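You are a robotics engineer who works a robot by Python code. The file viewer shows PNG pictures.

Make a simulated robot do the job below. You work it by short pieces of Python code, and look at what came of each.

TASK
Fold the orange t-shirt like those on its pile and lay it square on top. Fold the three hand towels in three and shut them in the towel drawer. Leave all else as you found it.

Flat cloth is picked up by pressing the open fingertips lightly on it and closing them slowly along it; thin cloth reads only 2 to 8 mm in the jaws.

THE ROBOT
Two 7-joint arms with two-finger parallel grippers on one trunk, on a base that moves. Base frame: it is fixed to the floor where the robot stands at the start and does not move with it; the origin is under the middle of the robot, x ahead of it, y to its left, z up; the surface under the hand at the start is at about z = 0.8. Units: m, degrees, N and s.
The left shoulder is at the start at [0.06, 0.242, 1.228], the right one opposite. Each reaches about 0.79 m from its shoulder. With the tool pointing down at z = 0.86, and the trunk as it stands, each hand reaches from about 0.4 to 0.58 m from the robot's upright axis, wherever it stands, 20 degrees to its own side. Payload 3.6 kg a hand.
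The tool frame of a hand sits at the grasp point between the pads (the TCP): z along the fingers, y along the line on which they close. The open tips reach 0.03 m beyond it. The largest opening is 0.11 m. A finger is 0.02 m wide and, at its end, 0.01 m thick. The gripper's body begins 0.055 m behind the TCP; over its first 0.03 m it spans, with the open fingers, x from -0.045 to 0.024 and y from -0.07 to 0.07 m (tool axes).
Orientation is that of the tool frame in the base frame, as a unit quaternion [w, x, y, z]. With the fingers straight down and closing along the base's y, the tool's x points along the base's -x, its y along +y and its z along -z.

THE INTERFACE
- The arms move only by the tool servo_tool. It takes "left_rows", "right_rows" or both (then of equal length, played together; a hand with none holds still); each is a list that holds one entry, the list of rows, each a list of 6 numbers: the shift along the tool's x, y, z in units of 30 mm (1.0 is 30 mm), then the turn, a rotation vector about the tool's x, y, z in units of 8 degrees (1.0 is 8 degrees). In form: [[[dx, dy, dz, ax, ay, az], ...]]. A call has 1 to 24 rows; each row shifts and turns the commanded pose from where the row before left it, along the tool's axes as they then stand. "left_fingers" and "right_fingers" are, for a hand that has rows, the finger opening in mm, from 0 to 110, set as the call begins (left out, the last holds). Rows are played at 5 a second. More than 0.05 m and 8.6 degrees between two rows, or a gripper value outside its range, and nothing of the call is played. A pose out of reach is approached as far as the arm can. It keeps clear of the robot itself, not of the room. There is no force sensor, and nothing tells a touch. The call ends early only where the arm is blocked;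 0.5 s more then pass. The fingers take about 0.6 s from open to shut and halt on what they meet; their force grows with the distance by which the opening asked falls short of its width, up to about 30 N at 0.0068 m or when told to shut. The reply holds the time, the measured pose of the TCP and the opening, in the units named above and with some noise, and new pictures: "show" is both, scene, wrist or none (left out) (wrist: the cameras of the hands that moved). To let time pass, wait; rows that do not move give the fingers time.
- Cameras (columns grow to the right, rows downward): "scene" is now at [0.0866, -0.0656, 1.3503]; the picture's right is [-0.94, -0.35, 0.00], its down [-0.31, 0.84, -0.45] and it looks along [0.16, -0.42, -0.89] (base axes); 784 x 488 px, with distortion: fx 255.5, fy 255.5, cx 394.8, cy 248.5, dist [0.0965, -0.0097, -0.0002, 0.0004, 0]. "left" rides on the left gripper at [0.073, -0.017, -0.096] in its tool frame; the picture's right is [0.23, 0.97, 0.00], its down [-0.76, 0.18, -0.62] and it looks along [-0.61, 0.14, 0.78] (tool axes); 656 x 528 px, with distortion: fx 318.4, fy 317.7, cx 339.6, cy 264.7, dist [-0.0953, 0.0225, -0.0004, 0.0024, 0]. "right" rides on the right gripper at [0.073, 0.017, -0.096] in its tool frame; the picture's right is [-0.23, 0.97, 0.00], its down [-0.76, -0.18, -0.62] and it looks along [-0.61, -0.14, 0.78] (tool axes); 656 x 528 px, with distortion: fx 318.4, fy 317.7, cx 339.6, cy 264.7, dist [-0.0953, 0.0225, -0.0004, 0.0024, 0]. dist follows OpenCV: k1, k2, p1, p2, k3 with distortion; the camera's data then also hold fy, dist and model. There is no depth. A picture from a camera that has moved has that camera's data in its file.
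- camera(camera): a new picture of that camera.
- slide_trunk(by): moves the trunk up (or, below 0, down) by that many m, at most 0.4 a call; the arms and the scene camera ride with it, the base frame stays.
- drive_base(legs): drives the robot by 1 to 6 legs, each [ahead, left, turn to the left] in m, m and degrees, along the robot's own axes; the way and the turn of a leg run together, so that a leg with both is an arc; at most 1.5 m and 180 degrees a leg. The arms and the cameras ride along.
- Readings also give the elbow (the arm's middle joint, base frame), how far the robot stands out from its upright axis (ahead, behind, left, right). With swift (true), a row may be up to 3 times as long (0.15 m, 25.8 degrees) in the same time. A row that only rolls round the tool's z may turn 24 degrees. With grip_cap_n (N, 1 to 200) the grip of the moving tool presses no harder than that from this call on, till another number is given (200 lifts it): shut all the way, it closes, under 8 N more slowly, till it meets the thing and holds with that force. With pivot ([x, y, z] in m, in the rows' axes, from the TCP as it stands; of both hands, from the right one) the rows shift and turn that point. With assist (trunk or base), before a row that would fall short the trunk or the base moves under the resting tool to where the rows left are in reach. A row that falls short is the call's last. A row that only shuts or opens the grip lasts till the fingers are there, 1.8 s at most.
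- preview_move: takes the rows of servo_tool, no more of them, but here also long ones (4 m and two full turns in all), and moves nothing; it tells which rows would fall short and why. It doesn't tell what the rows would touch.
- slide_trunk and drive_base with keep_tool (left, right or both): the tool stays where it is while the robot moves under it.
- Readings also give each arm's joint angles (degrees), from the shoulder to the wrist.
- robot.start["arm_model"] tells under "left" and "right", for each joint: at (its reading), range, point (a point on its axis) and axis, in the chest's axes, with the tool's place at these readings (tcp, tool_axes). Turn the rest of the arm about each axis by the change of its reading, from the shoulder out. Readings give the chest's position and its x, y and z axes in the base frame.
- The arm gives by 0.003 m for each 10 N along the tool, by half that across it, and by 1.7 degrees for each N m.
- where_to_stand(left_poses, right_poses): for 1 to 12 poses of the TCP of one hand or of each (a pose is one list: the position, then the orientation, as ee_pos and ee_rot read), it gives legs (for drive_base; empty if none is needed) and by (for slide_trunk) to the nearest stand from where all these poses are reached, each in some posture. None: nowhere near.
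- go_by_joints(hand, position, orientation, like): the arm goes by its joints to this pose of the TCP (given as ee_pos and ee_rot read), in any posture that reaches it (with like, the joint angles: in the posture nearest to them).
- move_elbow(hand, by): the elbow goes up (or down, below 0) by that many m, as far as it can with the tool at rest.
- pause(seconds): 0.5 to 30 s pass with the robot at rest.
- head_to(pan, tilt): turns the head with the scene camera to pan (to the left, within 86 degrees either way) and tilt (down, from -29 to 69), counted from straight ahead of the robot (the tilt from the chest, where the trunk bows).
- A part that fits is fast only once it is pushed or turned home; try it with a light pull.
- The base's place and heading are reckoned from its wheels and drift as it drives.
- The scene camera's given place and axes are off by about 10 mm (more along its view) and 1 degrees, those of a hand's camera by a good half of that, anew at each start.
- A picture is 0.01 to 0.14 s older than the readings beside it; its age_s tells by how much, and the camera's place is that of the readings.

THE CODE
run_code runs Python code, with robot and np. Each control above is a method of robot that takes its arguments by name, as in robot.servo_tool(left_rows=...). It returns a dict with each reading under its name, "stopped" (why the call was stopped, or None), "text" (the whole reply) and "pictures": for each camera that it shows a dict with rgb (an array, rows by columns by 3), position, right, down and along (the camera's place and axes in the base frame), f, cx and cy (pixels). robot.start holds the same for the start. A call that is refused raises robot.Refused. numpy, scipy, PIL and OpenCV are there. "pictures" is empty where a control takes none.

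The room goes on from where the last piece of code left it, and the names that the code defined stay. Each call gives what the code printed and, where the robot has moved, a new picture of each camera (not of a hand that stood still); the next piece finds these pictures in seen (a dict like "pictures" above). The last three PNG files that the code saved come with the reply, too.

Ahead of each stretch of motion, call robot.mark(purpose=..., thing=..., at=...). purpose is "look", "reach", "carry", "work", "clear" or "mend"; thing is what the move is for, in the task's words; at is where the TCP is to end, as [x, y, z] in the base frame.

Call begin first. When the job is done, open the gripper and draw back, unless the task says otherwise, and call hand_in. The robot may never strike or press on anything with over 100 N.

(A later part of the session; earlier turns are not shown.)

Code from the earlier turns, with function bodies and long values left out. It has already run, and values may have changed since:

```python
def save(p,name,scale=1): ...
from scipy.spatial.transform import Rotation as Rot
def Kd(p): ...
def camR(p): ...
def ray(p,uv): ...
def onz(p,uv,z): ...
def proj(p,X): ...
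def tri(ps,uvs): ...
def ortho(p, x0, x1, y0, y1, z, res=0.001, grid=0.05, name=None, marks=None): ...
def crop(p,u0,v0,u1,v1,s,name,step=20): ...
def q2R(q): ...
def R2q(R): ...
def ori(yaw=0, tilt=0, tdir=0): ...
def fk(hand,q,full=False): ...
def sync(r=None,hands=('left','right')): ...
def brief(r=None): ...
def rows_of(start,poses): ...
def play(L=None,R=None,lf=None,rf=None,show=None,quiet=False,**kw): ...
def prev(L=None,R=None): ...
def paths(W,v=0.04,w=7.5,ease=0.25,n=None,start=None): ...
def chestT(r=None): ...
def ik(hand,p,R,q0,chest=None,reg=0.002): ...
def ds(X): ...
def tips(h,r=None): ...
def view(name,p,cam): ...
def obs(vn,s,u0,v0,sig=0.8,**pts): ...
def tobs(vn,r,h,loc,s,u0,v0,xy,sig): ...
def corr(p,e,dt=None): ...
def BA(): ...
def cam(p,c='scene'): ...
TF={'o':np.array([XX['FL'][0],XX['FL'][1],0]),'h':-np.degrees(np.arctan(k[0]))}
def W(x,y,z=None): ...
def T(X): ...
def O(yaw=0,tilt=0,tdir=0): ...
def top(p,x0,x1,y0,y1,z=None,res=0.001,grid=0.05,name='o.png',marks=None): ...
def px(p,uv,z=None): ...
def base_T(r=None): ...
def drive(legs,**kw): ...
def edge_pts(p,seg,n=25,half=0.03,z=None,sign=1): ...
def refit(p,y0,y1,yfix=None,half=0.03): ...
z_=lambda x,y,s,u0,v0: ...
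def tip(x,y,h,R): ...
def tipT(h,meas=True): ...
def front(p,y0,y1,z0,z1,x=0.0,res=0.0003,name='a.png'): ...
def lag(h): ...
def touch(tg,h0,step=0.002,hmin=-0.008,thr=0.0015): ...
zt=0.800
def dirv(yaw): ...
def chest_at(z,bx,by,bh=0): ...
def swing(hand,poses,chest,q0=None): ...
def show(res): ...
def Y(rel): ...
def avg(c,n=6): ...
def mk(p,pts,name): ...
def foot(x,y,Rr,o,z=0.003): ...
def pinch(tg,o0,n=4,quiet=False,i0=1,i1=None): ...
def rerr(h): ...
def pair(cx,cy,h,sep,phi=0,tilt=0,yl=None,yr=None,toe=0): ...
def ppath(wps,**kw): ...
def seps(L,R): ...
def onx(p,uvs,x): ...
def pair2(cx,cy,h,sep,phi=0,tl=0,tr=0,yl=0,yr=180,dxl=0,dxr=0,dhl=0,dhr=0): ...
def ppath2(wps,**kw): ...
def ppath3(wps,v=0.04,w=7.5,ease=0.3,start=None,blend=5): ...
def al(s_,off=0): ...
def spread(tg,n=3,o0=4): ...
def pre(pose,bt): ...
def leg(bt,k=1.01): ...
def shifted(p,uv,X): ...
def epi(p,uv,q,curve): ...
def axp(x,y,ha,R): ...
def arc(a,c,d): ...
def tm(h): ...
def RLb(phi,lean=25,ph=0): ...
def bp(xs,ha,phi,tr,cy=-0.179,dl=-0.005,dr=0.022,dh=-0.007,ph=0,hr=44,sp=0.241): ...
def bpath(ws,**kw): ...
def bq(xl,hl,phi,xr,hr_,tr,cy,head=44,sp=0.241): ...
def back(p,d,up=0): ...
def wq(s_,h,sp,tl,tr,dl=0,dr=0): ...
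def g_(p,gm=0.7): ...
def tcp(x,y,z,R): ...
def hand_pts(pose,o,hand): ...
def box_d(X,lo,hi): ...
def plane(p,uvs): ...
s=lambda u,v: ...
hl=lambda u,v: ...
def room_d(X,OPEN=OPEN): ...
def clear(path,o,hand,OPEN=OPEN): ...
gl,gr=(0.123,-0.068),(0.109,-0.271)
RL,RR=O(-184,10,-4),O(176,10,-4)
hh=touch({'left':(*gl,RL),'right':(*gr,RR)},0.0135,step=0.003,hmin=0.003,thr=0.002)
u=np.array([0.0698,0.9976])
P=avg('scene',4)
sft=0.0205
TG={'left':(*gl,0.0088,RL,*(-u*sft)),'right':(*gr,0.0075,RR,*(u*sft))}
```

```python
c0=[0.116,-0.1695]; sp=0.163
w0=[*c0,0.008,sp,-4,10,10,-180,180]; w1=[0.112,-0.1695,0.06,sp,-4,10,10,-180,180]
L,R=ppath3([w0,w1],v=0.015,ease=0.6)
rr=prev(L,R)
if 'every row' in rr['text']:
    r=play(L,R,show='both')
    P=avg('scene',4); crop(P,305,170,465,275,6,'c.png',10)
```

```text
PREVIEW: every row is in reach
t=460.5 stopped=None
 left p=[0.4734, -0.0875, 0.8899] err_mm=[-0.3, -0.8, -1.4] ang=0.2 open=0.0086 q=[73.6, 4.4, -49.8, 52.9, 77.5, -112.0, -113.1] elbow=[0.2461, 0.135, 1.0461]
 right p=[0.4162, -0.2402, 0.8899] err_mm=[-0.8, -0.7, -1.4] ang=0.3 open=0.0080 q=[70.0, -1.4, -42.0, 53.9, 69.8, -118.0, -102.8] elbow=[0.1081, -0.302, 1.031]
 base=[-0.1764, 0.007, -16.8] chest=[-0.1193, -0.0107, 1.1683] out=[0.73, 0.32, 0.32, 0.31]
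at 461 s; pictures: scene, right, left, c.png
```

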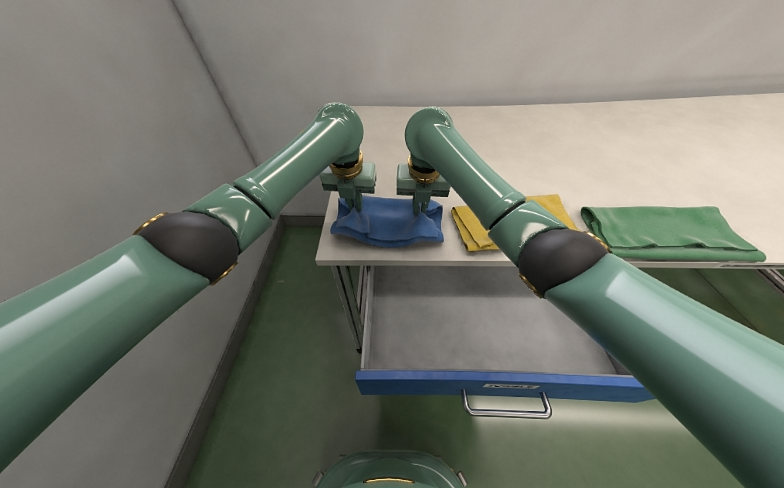

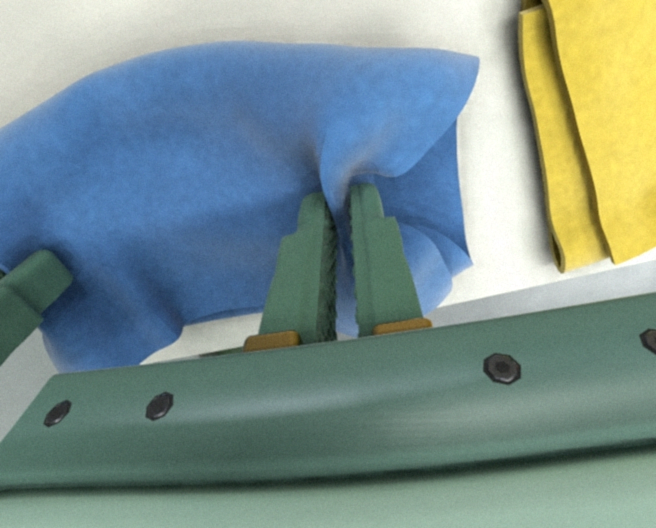

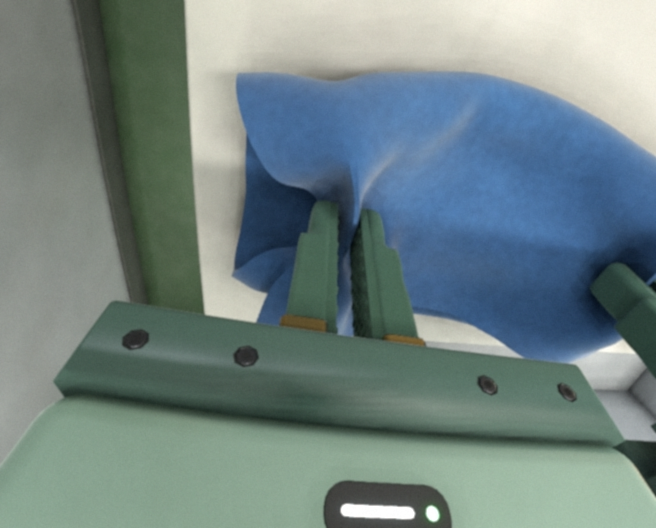

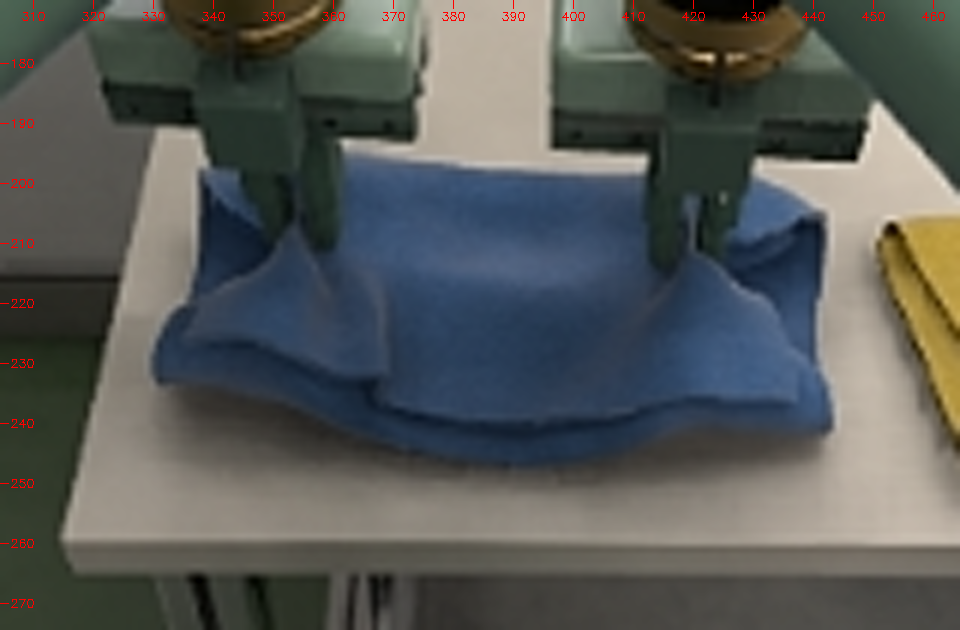

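```python
robot.mark(purpose='mend',thing='blue hand towel (bottom layer not caught)',at=[float(v) for v in pair2(*c0,0.013,sp,-4,10,10,-180,180)[1][0]])
w2=[*c0,0.0122,sp,-4,10,10,-180,180]
L,R=ppath3([w1,w2],v=0.015,ease=0.6)
r=play(L+L[-1:],R+R[-1:]); print(lag('left'),lag('right'))
pl=np.array(c0)+u*sp/2; pr=np.array(c0)-u*sp/2
r=spread({'left':(pl,u,0.0122,RL,52),'right':(pr,-u,0.0118,RR,52)},n=4,o0=9)
P=avg('scene',4); crop(P,305,170,465,275,6,'c.png',10)
```

```text
t=461.9 stopped=None
 left p=[0.4774, -0.0875, 0.8468] err_mm=[-0.2, 0.3, 3.3] ang=0.6 open=0.0086 q=[71.7, 2.8, -51.6, 46.1, 71.6, -101.6, -120.3] elbow=[0.239, 0.1269, 1.036]
 right p=[0.4199, -0.2408, 0.8465] err_mm=[-0.9, -0.2, 3.0] ang=0.5 open=0.0080 q=[68.9, -2.5, -44.6, 46.5, 64.1, -106.3, -110.0] elbow=[0.1059, -0.2939, 1.0261]
 base=[-0.1764, 0.007, -16.8] chest=[-0.121, -0.0102, 1.169] out=[0.73, 0.32, 0.31, 0.3]
0.0033192856329644638 0.003019285632964497
t 462.7 {'left': (0.0201, 0.0015), 'right': (0.018, 0.0011)}
t 463.4 {'left': (0.0303, 0.0013), 'right': (0.0301, 0.0005)}
t 464.2 {'left': (0.0415, 0.0013), 'right': (0.0412, 0.0005)}
t 465.0 {'left': (0.0527, 0.0013), 'right': (0.0524, 0.0004)}
at 465 s; pictures: scene, right, left, c.png
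```

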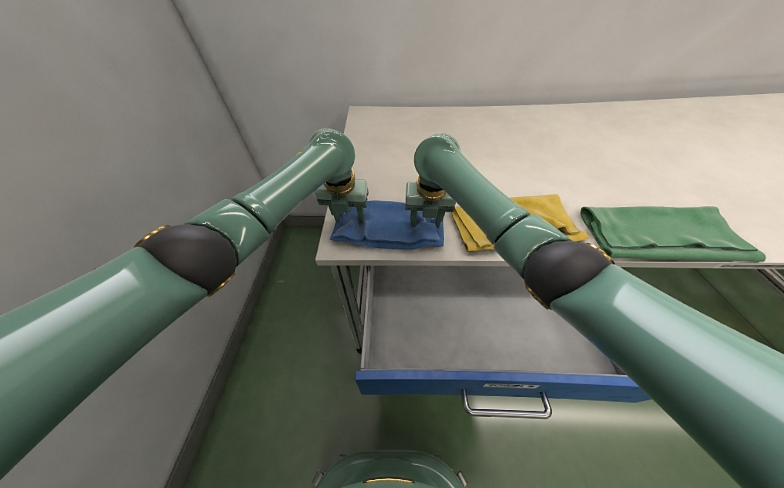

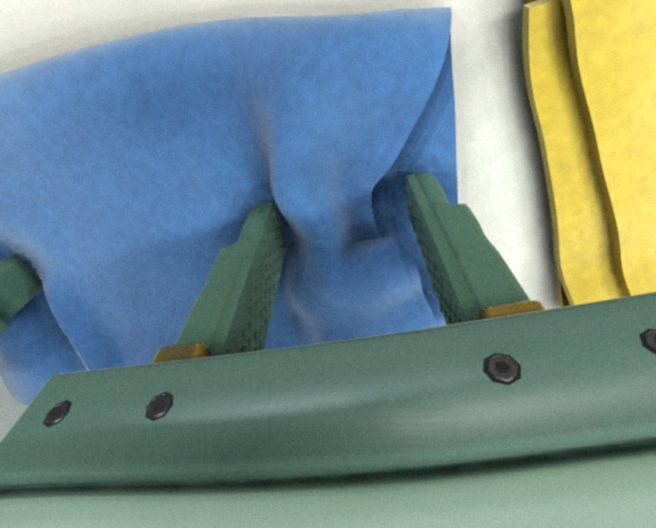

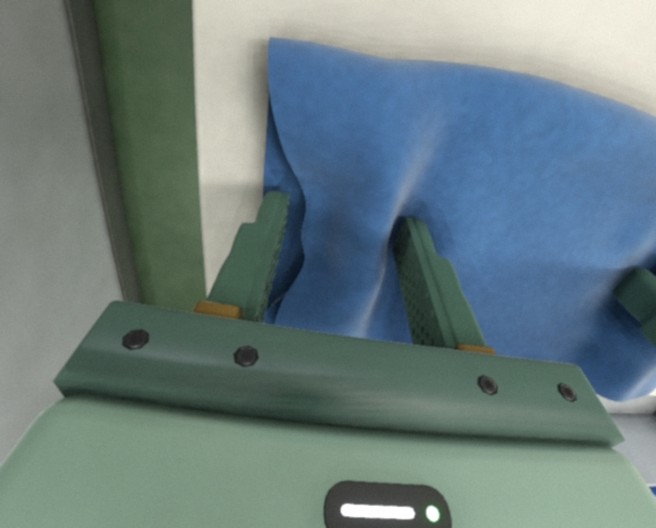

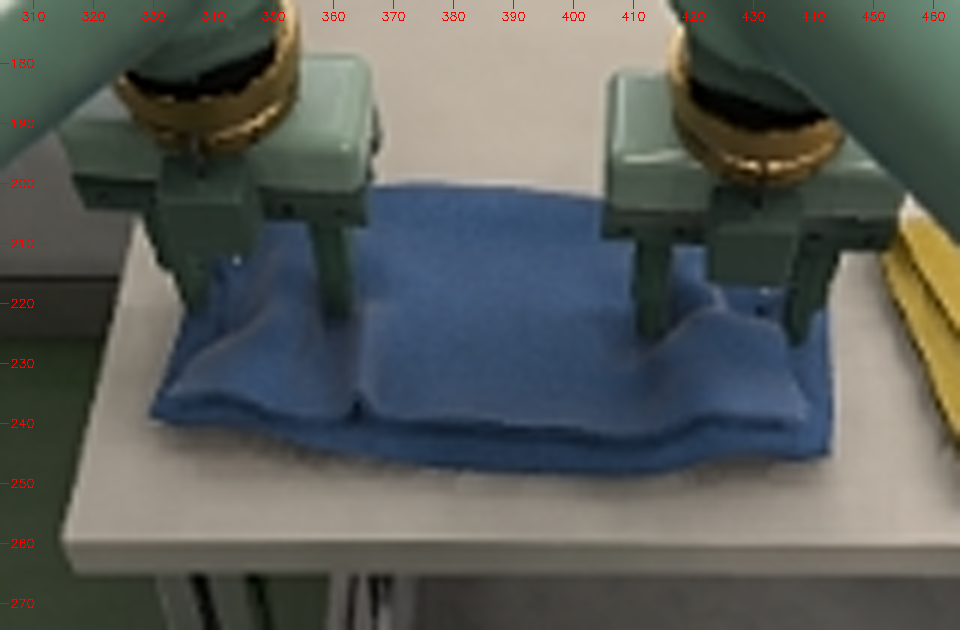

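```python
HL=avg('left',5); HR=avg('right',5)
crop(g_(HL,0.7),200,20,460,330,3,'a.png'); crop(g_(HR,0.7),240,0,500,330,3,'b.png')
print(px(HL,[(264,190),(268,40)],0.805),px(HR,[(457,190),(450,10)],0.805))
print(tipT('left'),tipT('right'))
```

```text
[[ 0.1332 -0.0283  0.805 ]
 [ 0.1943 -0.0263  0.805 ]] [[ 0.1037 -0.3199  0.805 ]
 [ 0.168  -0.3257  0.805 ]]
[ 0.1232 -0.0685  0.0135] [ 0.108  -0.2722  0.0122]
at 465 s; pictures: a.png, b.png
```

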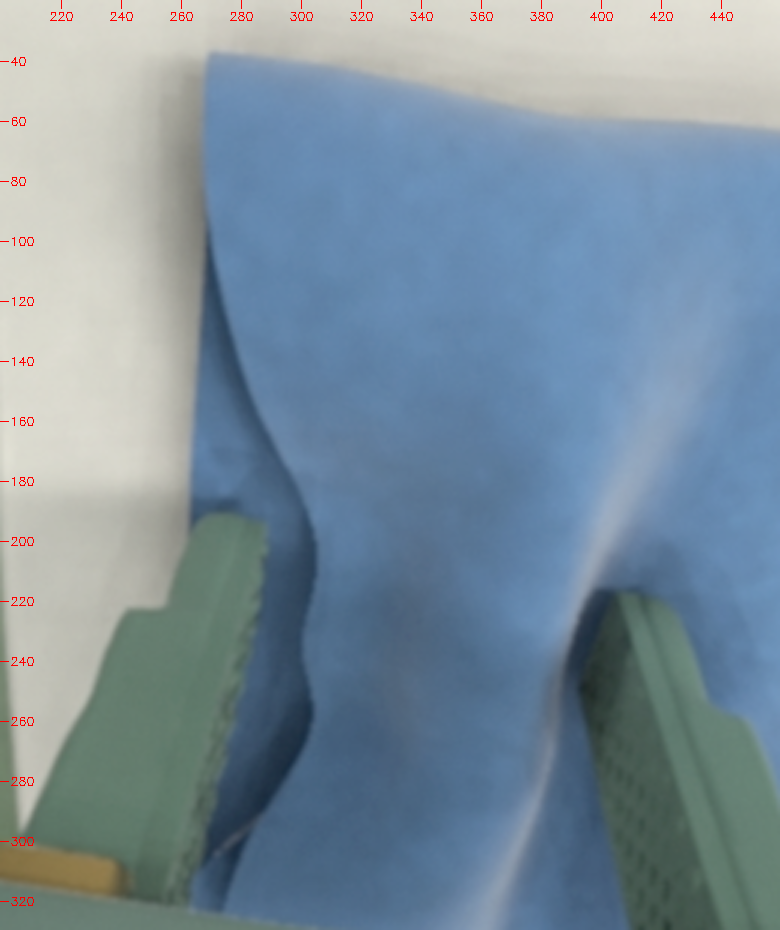

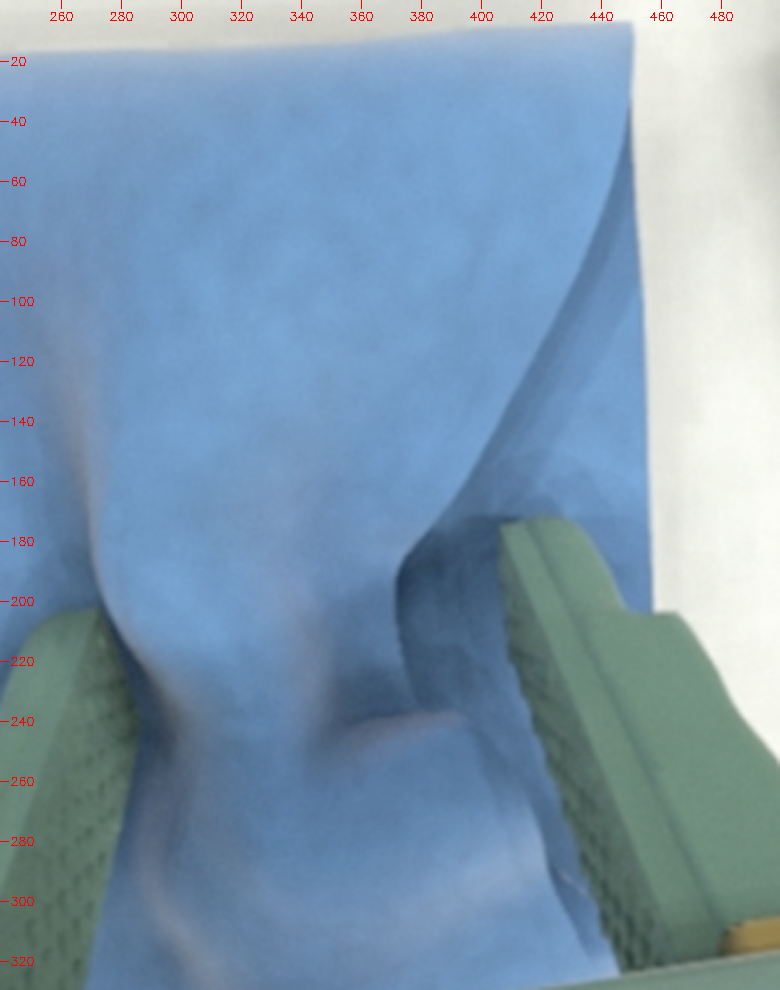

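```python
def lean(hand,xy_in,hin,o,rho,phi,tilt=10):
    """pose whose inner fingertip (middle) is over xy_in with its lowest edge at hin; rho = outward lean"""
    s=1 if hand=='left' else -1
    a=np.radians(phi); f=W(np.cos(a),np.sin(a),0)-W(0,0,0); uu=W(-np.sin(a),np.cos(a),0)-W(0,0,0)
    Rr=Rot.from_rotvec(-s*np.radians(rho)*f)*O(180+phi,tilt,phi)
    yv=Rr.apply([0,1,0]); yv=yv*np.sign(yv@uu)*s   # toward the outer finger
    c=W(xy_in[0],xy_in[1],zt+hin+0.01*np.sin(np.radians(tilt)))+yv*(o/2000+0.005)
    return (c-0.03*Rr.apply([0,0,1]),Rr)
def rho_of(o,d,cap=12): return min(cap,np.degrees(np.arcsin(min(1,d/(o/1000+0.01)))))
IN={'left':(0.120,-0.115),'right':(0.112,-0.233)}
d=0.0065
def LP(hin,o,rho=None,phi=-4): return [lean(h,IN[h],hin,o,rho_of(o,d) if rho is None else rho,phi) for h in('left','right')]
a1=LP(0.026,70); a2=LP(0.0095,70)
L,R=paths({'left':[tip(0.123,-0.069,0.026,RL),a1[0],a2[0]],'right':[tip(0.108,-0.272,0.026,RR),a1[1],a2[1]]},v=0.012,w=4)
steps=[LP(0.0088,o) for o in(56,42,28,14,12)]
print(len(L)); prev(L+[s[0] for s in steps],R+[s[1] for s in steps])
print([np.round(np.linalg.norm(s[0][0]-s[1][0]),3) for s in steps])
```

```text
5
PREVIEW: every row is in reach
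[np.float64(0.19), np.float64(0.177), np.float64(0.166), np.float64(0.154), np.float64(0.152)]
at 465 s; pictures: scene
```

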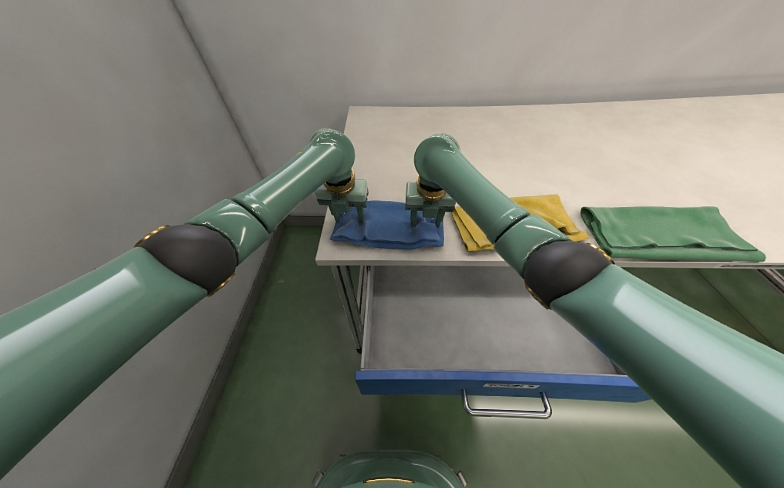

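```python
r=play([tip(0.123,-0.069,0.025,RL)],[tip(0.108,-0.272,0.025,RR)],quiet=True)
L,R=paths({'left':[a1[0],a2[0]],'right':[a1[1],a2[1]]},v=0.007,w=3)
r=play(L+L[-1:],R+R[-1:],lf=70,rf=70,show='both'); print(lag('left'),lag('right'),rerr('left'),rerr('right'))
```

```text
t=467.1 stopped=None
 left p=[0.4832, -0.0741, 0.8409] err_mm=[0.1, -0.7, 3.5] ang=0.3 open=0.0695 q=[70.0, 5.8, -48.7, 47.6, 73.7, -99.2, -123.8] elbow=[0.24, 0.144, 1.029]
 right p=[0.412, -0.2645, 0.8394] err_mm=[-0.8, -0.9, 2.0] ang=0.4 open=0.0703 q=[65.4, 2.6, -41.8, 52.7, 66.5, -105.2, -112.4] elbow=[0.0909, -0.3199, 1.0092]
 base=[-0.1764, 0.0069, -16.8] chest=[-0.1209, -0.0104, 1.1687] out=[0.73, 0.32, 0.33, 0.31]
0.003466966159913265 0.0019669661599133192 [-0.02  0.3  -0.16] [ 0.14  0.34 -0.17]
at 467 s; pictures: scene, right, left
```

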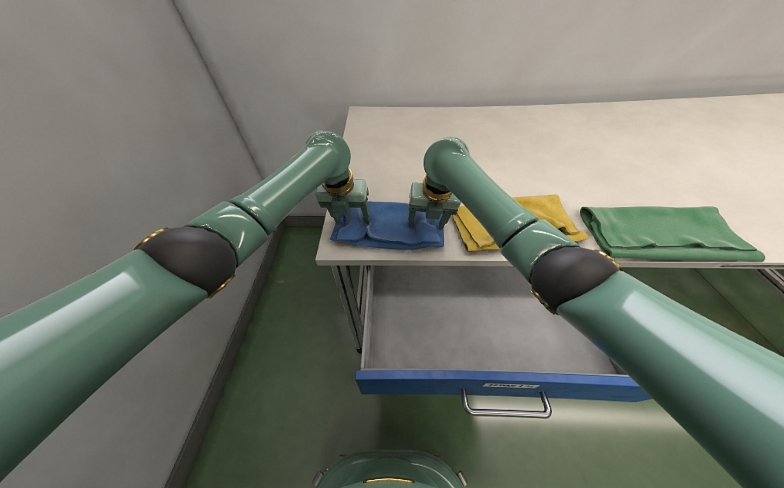

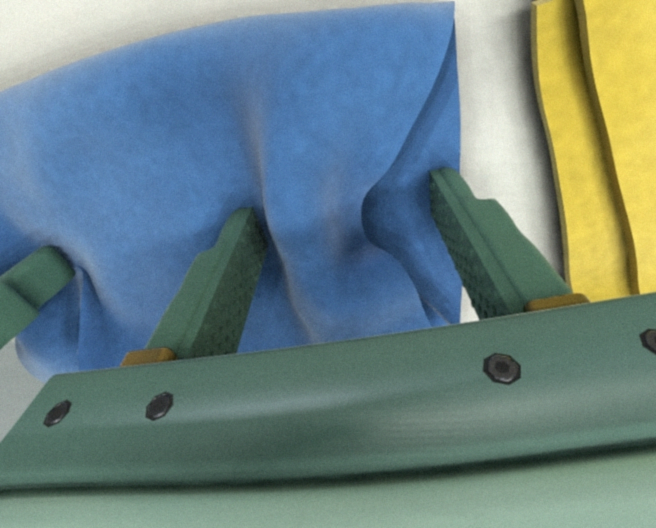

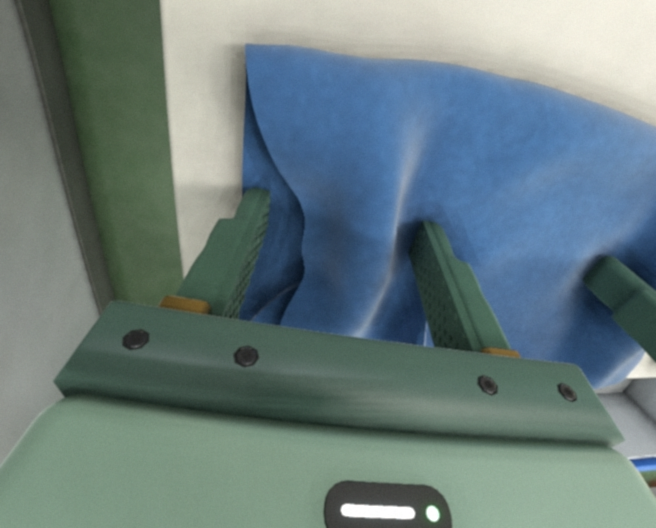

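```python
d=0.0088
HIN={'left':0.0095,'right':0.0085}
def LS(o,cap=13,phi=-4): return [lean(h,IN[h],HIN[h],o,rho_of(o,d,cap),phi) for h in('left','right')]
def lstep(o,ocmd=None,show=None,cap=13,phi=-4):
    a=LS(o,cap,phi); oc=o if ocmd is None else ocmd
    r=play([a[0]],[a[1]],lf=oc,rf=oc,quiet=True,show=show)
    print(r['time'],o,r['left_opening'],r['right_opening'],'lag %.4f %.4f'%(lag('left'),lag('right')),rerr('left'),rerr('right')); return r
robot.mark(purpose='carry',thing='blue hand towel',at=[float(v) for v in W(-0.125,-0.50,0.68)])
lstep(60); r=lstep(48,show='both')
```

```text
468.1 60 0.0596 0.0604 lag 0.0053 0.0046 [ 0.7   0.52 -0.07] [-0.62  0.48 -0.34]
468.8 48 0.0471 0.0467 lag 0.0053 0.0046 [0.8  0.65 0.1 ] [-0.59  0.56 -0.35]
at 469 s; pictures: scene, right, left
```

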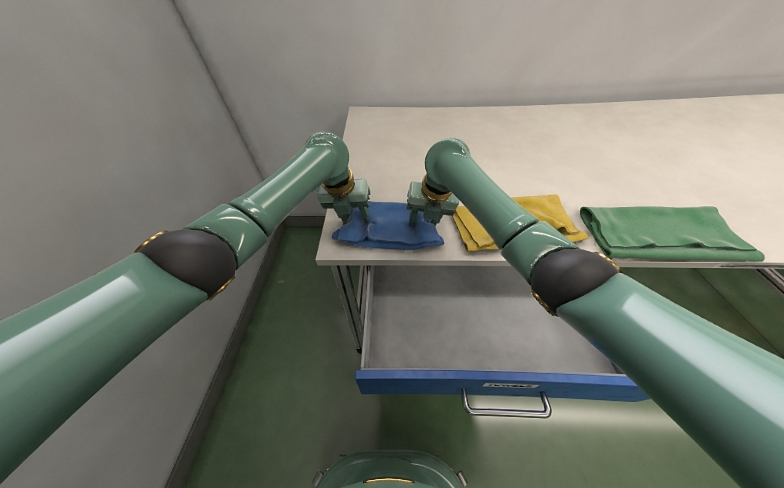

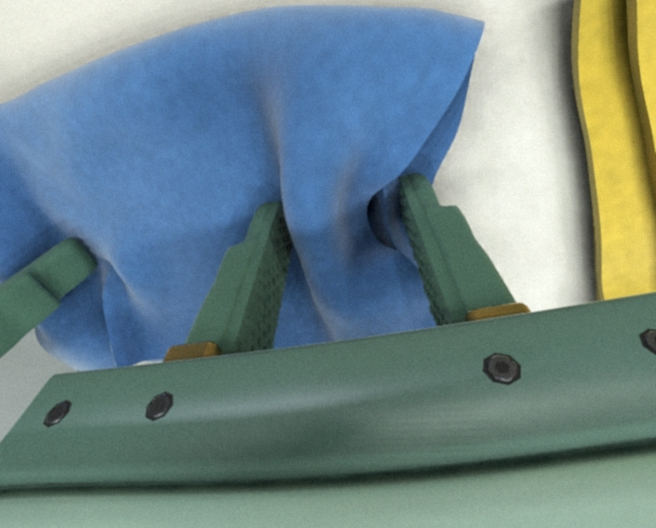

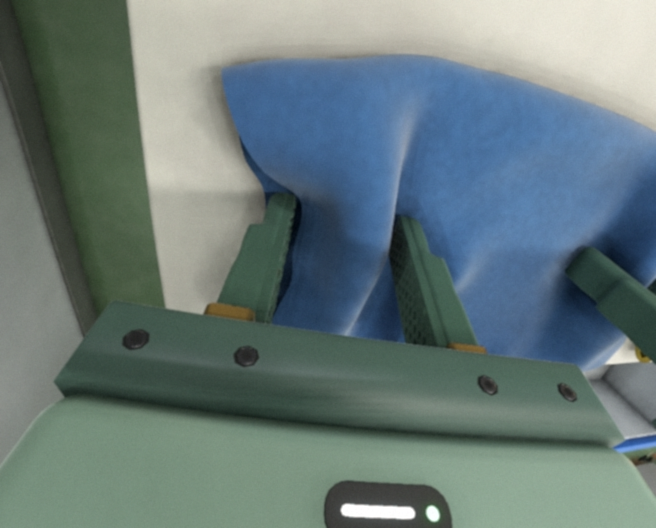

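```python
d=0.0074
lstep(36); lstep(24); lstep(14,ocmd=12); r=lstep(13,ocmd=0,show='both')
```

```text
469.6 36 0.0353 0.0343 lag 0.0044 0.0037 [ 0.36  0.37 -0.02] [-0.06  0.61 -0.34]
470.6 24 0.0243 0.0228 lag 0.0049 0.0039 [0.31 0.75 0.15] [-0.22  0.66 -0.15]
471.3 14 0.0154 0.0153 lag 0.0036 0.0028 [0.1  0.4  0.13] [-0.03  0.35  0.11]
472.2 13 0.0133 0.0133 lag 0.0036 0.0026 [-0.3   0.21  0.32] [ 0.05  0.54 -0.25]
at 472 s; pictures: scene, right, left
```

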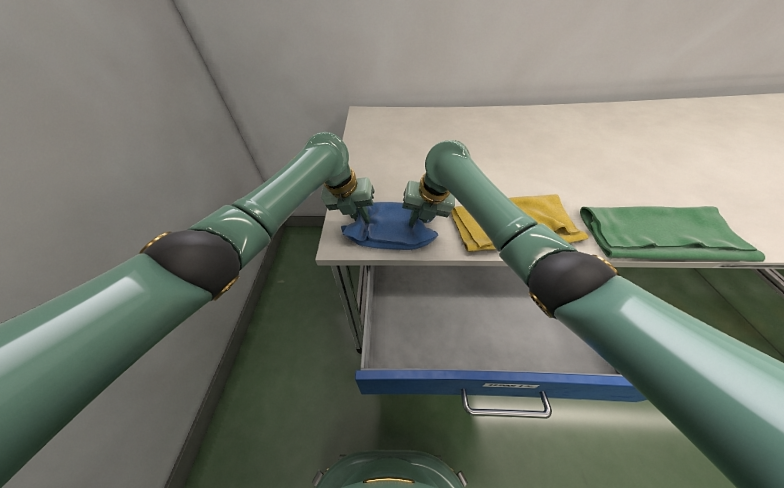

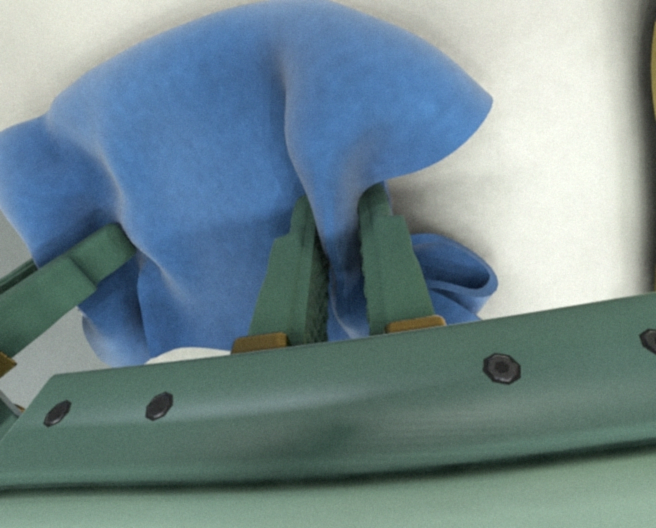

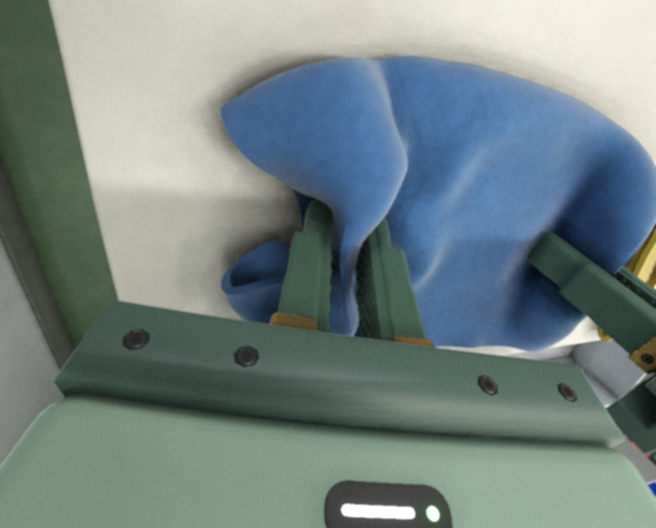

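```python
def LQ(cx,cy,h,sin_,phi,rho=13,o=13,tilt=10,dh=0):
    a=np.radians(phi); uu=np.array([-np.sin(a),np.cos(a)]); c=np.array([cx,cy])
    return lean('left',c+uu*sin_/2,h,o,rho,phi,tilt),lean('right',c-uu*sin_/2,h+dh,o,rho,phi,tilt)
def lpath(wps,**kw):
    q=[LQ(*w) for w in wps]; return paths({'left':[a[0] for a in q],'right':[a[1] for a in q]},**kw)
L,R=lpath([(0.112,-0.174,0.05,0.118,-4),(0.08,-0.178,0.10,0.118,-3),(-0.03,-0.19,0.11,0.118,-1),(-0.125,-0.195,0.10,0.118,0)],v=0.025,ease=0.6)
print(len(L)); rr=prev(L,R)
if 'every row' in rr['text']:
    r=play(L,R,show='both')
    P=avg('scene',4); crop(P,305,160,505,310,5,'c.png',10)
```

```text
19
PREVIEW: every row is in reach
t=476.6 stopped=None
 left p=[0.2319, -0.0475, 0.9259] err_mm=[-0.4, -0.2, -2.0] ang=0.4 open=0.0127 q=[61.1, 28.3, -60.6, 125.3, 101.3, -125.7, -54.6] elbow=[0.228, 0.2689, 0.998]
 right p=[0.1883, -0.196, 0.9257] err_mm=[-0.7, -1.2, -2.2] ang=0.2 open=0.0129 q=[51.9, 27.8, -49.4, 127.2, 105.4, -136.8, -54.9] elbow=[-0.008, -0.428, 0.966]
 base=[-0.1764, 0.007, -16.8] chest=[-0.1194, -0.0109, 1.1681] out=[0.49, 0.32, 0.44, 0.44]
at 477 s; pictures: scene, right, left, c.png
```

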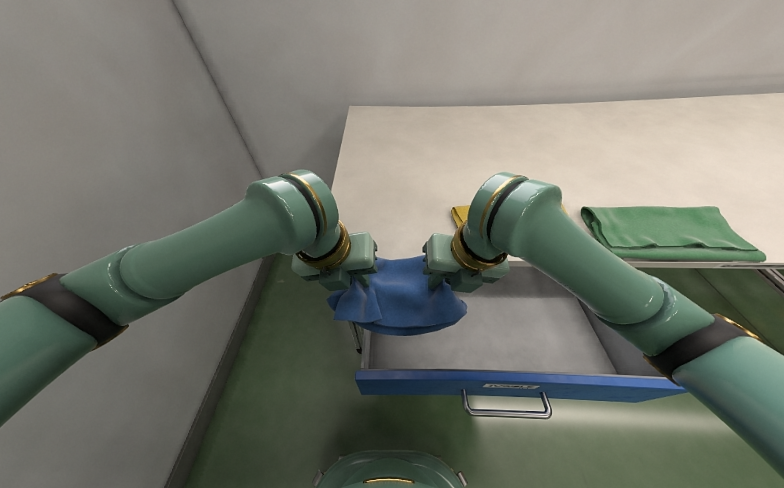

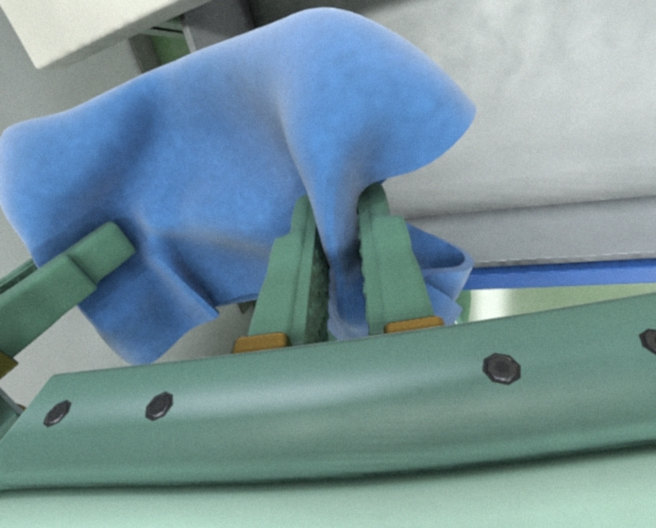

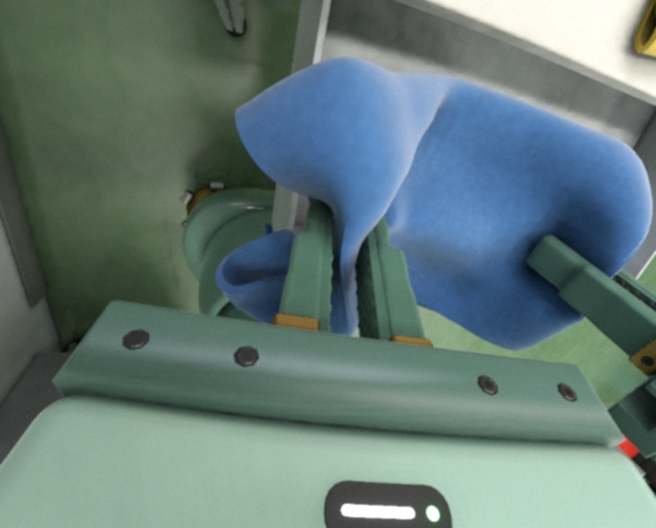

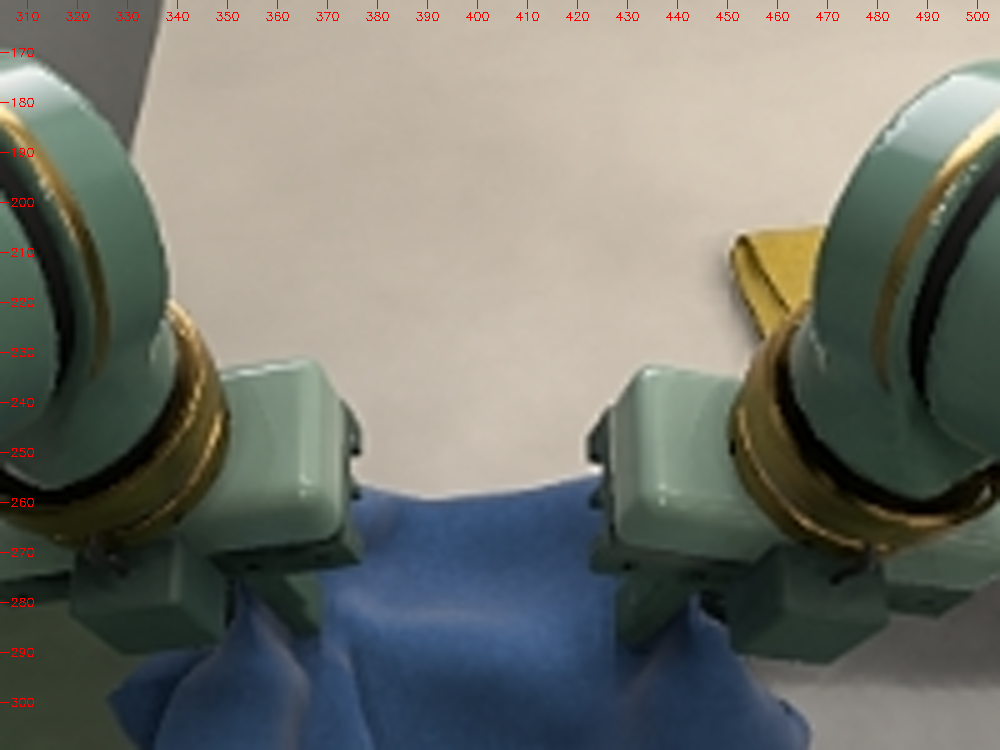

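```python
r=drive(leg((-0.525,-0.435,0)))
P=avg('scene',5); save(P,'s.png',1.5)
```

```text
t=478.5 stopped=None
 left p=[0.1766, -0.2804, 0.9259] err_mm=[0.0, 0.0, 0.0] ang=0.0 open=0.0127 q=[61.0, 28.3, -60.5, 125.4, 101.1, -125.5, -54.5] elbow=[0.1691, 0.036, 0.998]
 right p=[0.1352, -0.4289, 0.9261] err_mm=[0.0, 0.0, 0.0] ang=0.0 open=0.0129 q=[51.8, 27.8, -49.4, 127.2, 105.3, -136.8, -55.0] elbow=[-0.059, -0.663, 0.9662]
 base=[-0.2288, -0.2303, -16.1] chest=[-0.1748, -0.2469, 1.1681] out=[0.49, 0.32, 0.44, 0.44]
base in table frame [-0.5211 -0.4237  0.2703]
at 479 s; pictures: scene, right, left, s.png
```

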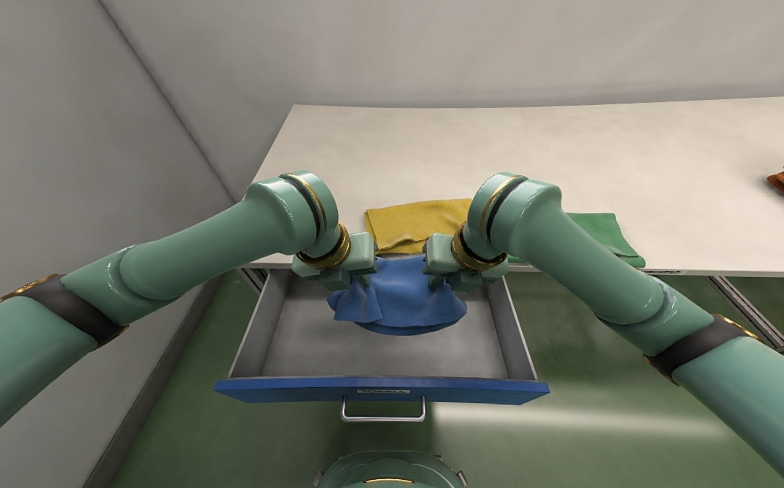

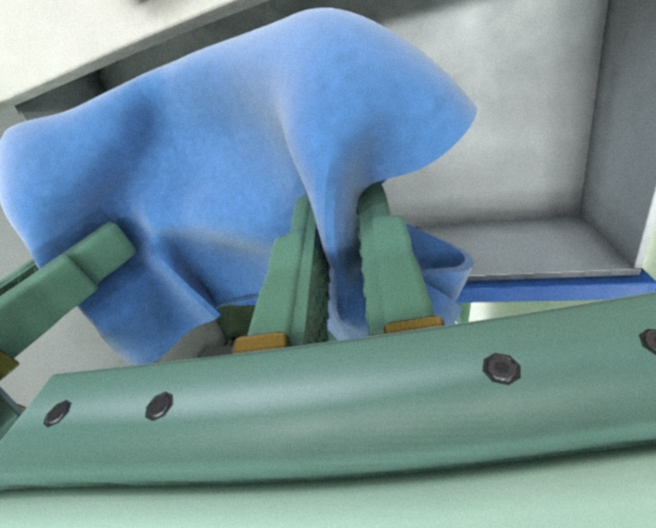

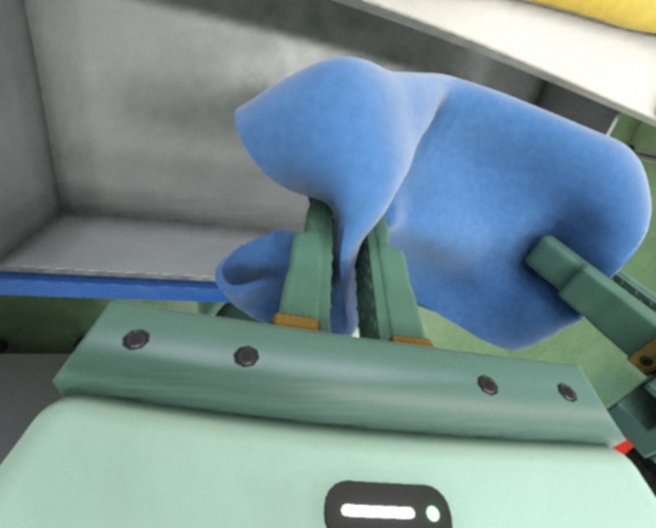

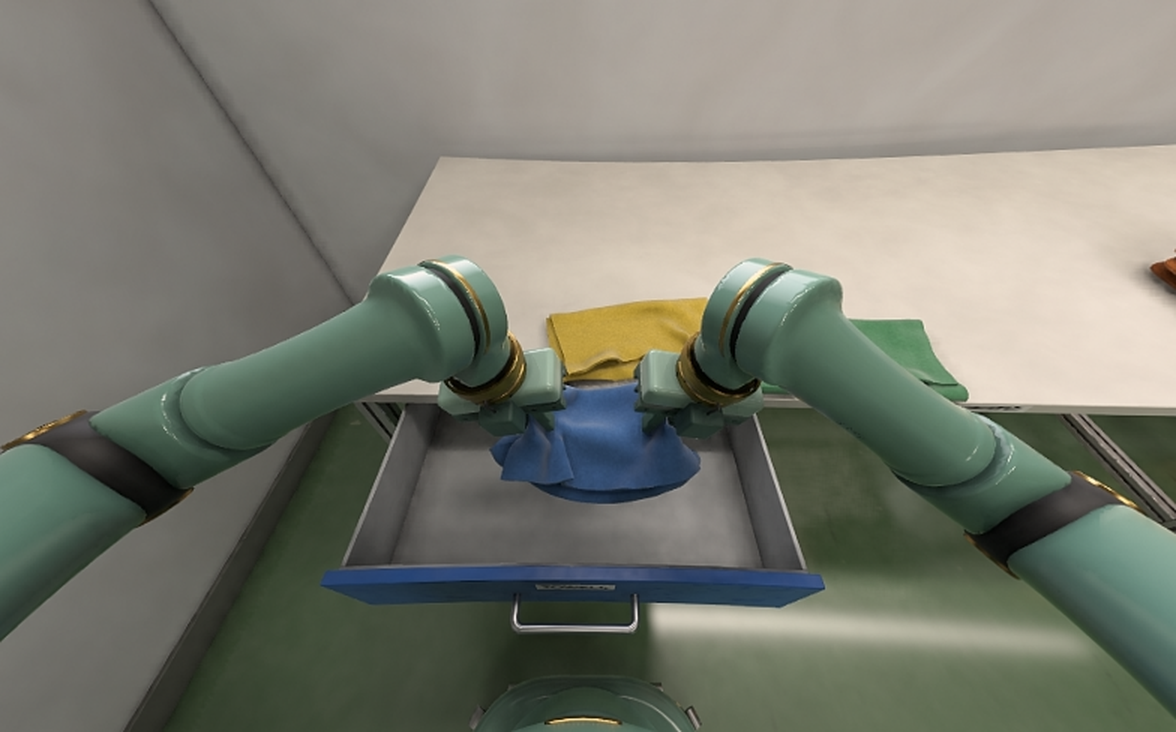

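```python
crop(P,200,365,260,410,12,'a.png',5); crop(P,505,365,565,410,12,'b.png',5)
print(px(P,[(214.5,389),(549,392.3)],0.768))
e=edge_pts(P,[(0,-0.02),(0,-1.6)],n=80,half=0.022); print(np.round(e[::3],4).tolist())
```

```text
[[-0.2523 -0.1101  0.768 ]
 [-0.2529 -0.7088  0.768 ]]
[[0.001, -0.14], [0.0015, -1.02], [0.0015, -1.08], [0.0015, -1.14], [0.0015, -1.2]]
at 479 s; pictures: a.png, b.png
```

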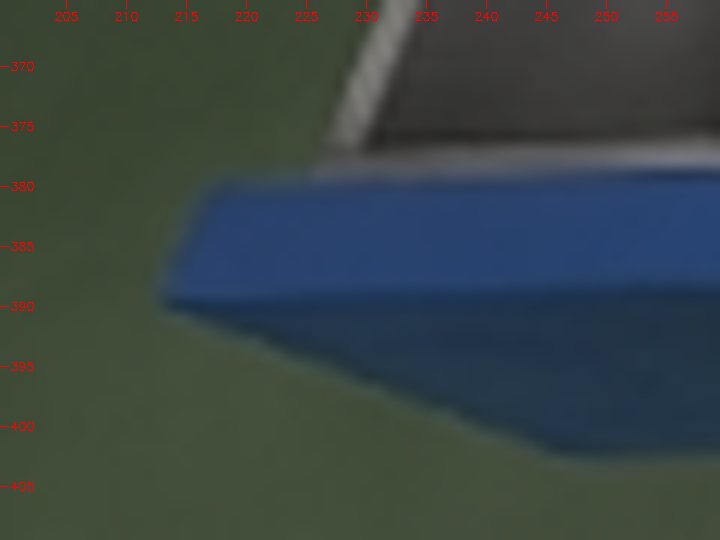

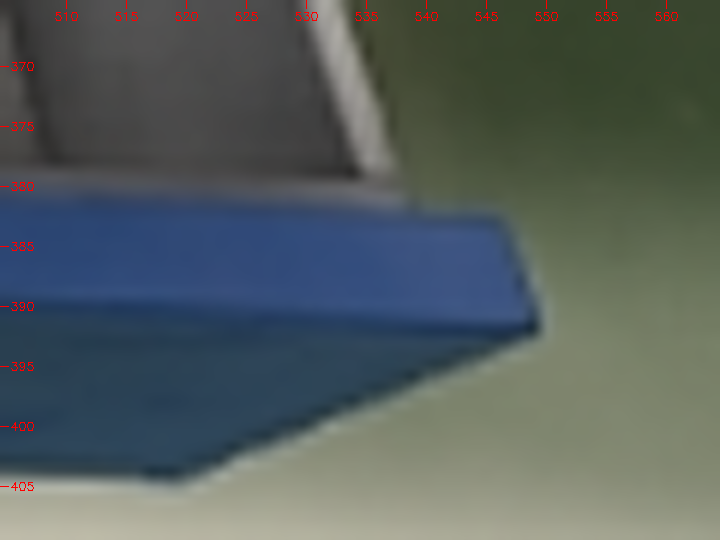

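```python
c_=px(P,[(212.7,389.3),(549.6,391.7)],0.768); dy=c_[:,1].mean()+0.416; TF['o']=W(0.001,dy,0); print(c_,dy,base_T())
print(px(P,[(232,376),(532,379.3)],0.757))
def room_d(X,OPEN=0.26):
    return dict(table=box_d(X,(0.0,-3,0.772),(0.8,0,0.8)).min(),
                front=box_d(X,(0.006-OPEN,-0.72,0.62),(0.031-OPEN,-0.114,0.769)).min(),
                sideL=box_d(X,(0.026-OPEN,-0.132,0.62),(0.2,-0.122,0.758)).min(),
                sideR=box_d(X,(0.026-OPEN,-0.713,0.62),(0.2,-0.703,0.758)).min(),
                bar=box_d(X,(-0.042-OPEN,-0.50,0.689),(-0.029-OPEN,-0.335,0.701)).min())
CX,CY=-0.124,-0.416
print(tipT('left'),tipT('right'))
L,R=lpath([(CX,CY-0.004,0.03,0.118,0),(CX,CY,-0.08,0.118,0),(CX,CY,-0.125,0.118,0)],v=0.025,ease=0.7)
print(len(L)); rr=prev(L,R); q=LQ(CX,CY,-0.15,0.118,0); clear(L+[q[0]],0.013,'left'); clear(R+[q[1]],0.013,'right')
```

```text
[[-0.2526 -0.1073  0.768 ]
 [-0.2519 -0.7103  0.768 ]] 0.007199999999999929 (np.float64(-0.5220824895955162), np.float64(-0.4308673831517441), np.float64(0.27025674561053137))
[[-0.231 -0.132  0.757]
 [-0.232 -0.699  0.757]]
[-0.1136 -0.3713  0.0954] [-0.1116 -0.5122  0.0956]
15
PREVIEW: every row is in reach
left {'table': (np.float64(0.04), 15), 'front': (np.float64(0.041), 13), 'sideL': (np.float64(0.109), 15), 'sideR': (np.float64(0.306), 15), 'bar': (np.float64(0.112), 15)}
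right {'table': (np.float64(0.04), 13), 'front': (np.float64(0.041), 13), 'sideL': (np.float64(0.303), 15), 'sideR': (np.float64(0.112), 15), 'bar': (np.float64(0.112), 15)}
at 479 s; pictures: scene
```

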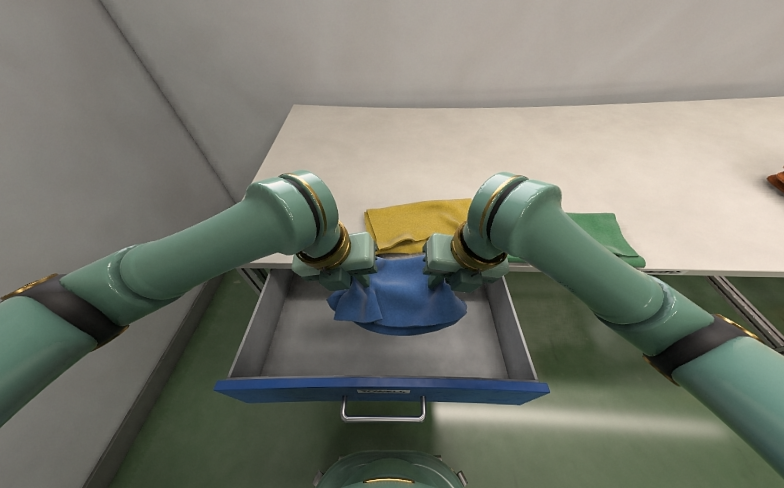

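```python
robot.mark(purpose='carry',thing='blue hand towel',at=[float(v) for v in LQ(CX,CY,-0.149,0.118,0)[1][0]])
r=play(L,R,show='both')
P=avg('scene',4); crop(P,305,280,485,400,6,'c.png',10)
```

```text
t=482.6 stopped=None
 left p=[0.1753, -0.2533, 0.7025] err_mm=[1.3, -0.3, -0.4] ang=0.3 open=0.0127 q=[31.7, 28.9, -59.9, 104.4, 57.3, -88.2, -94.5] elbow=[0.0621, 0.0698, 0.9068]
 right p=[0.1314, -0.4011, 0.7029] err_mm=[0.7, -0.6, -0.0] ang=0.2 open=0.0129 q=[25.7, 20.7, -52.1, 102.6, 53.9, -95.1, -96.4] elbow=[-0.1501, -0.5981, 0.882]
 base=[-0.2287, -0.2299, -16.1] chest=[-0.1749, -0.2473, 1.1681] out=[0.48, 0.32, 0.44, 0.4]
at 483 s; pictures: scene, right, left, c.png
```

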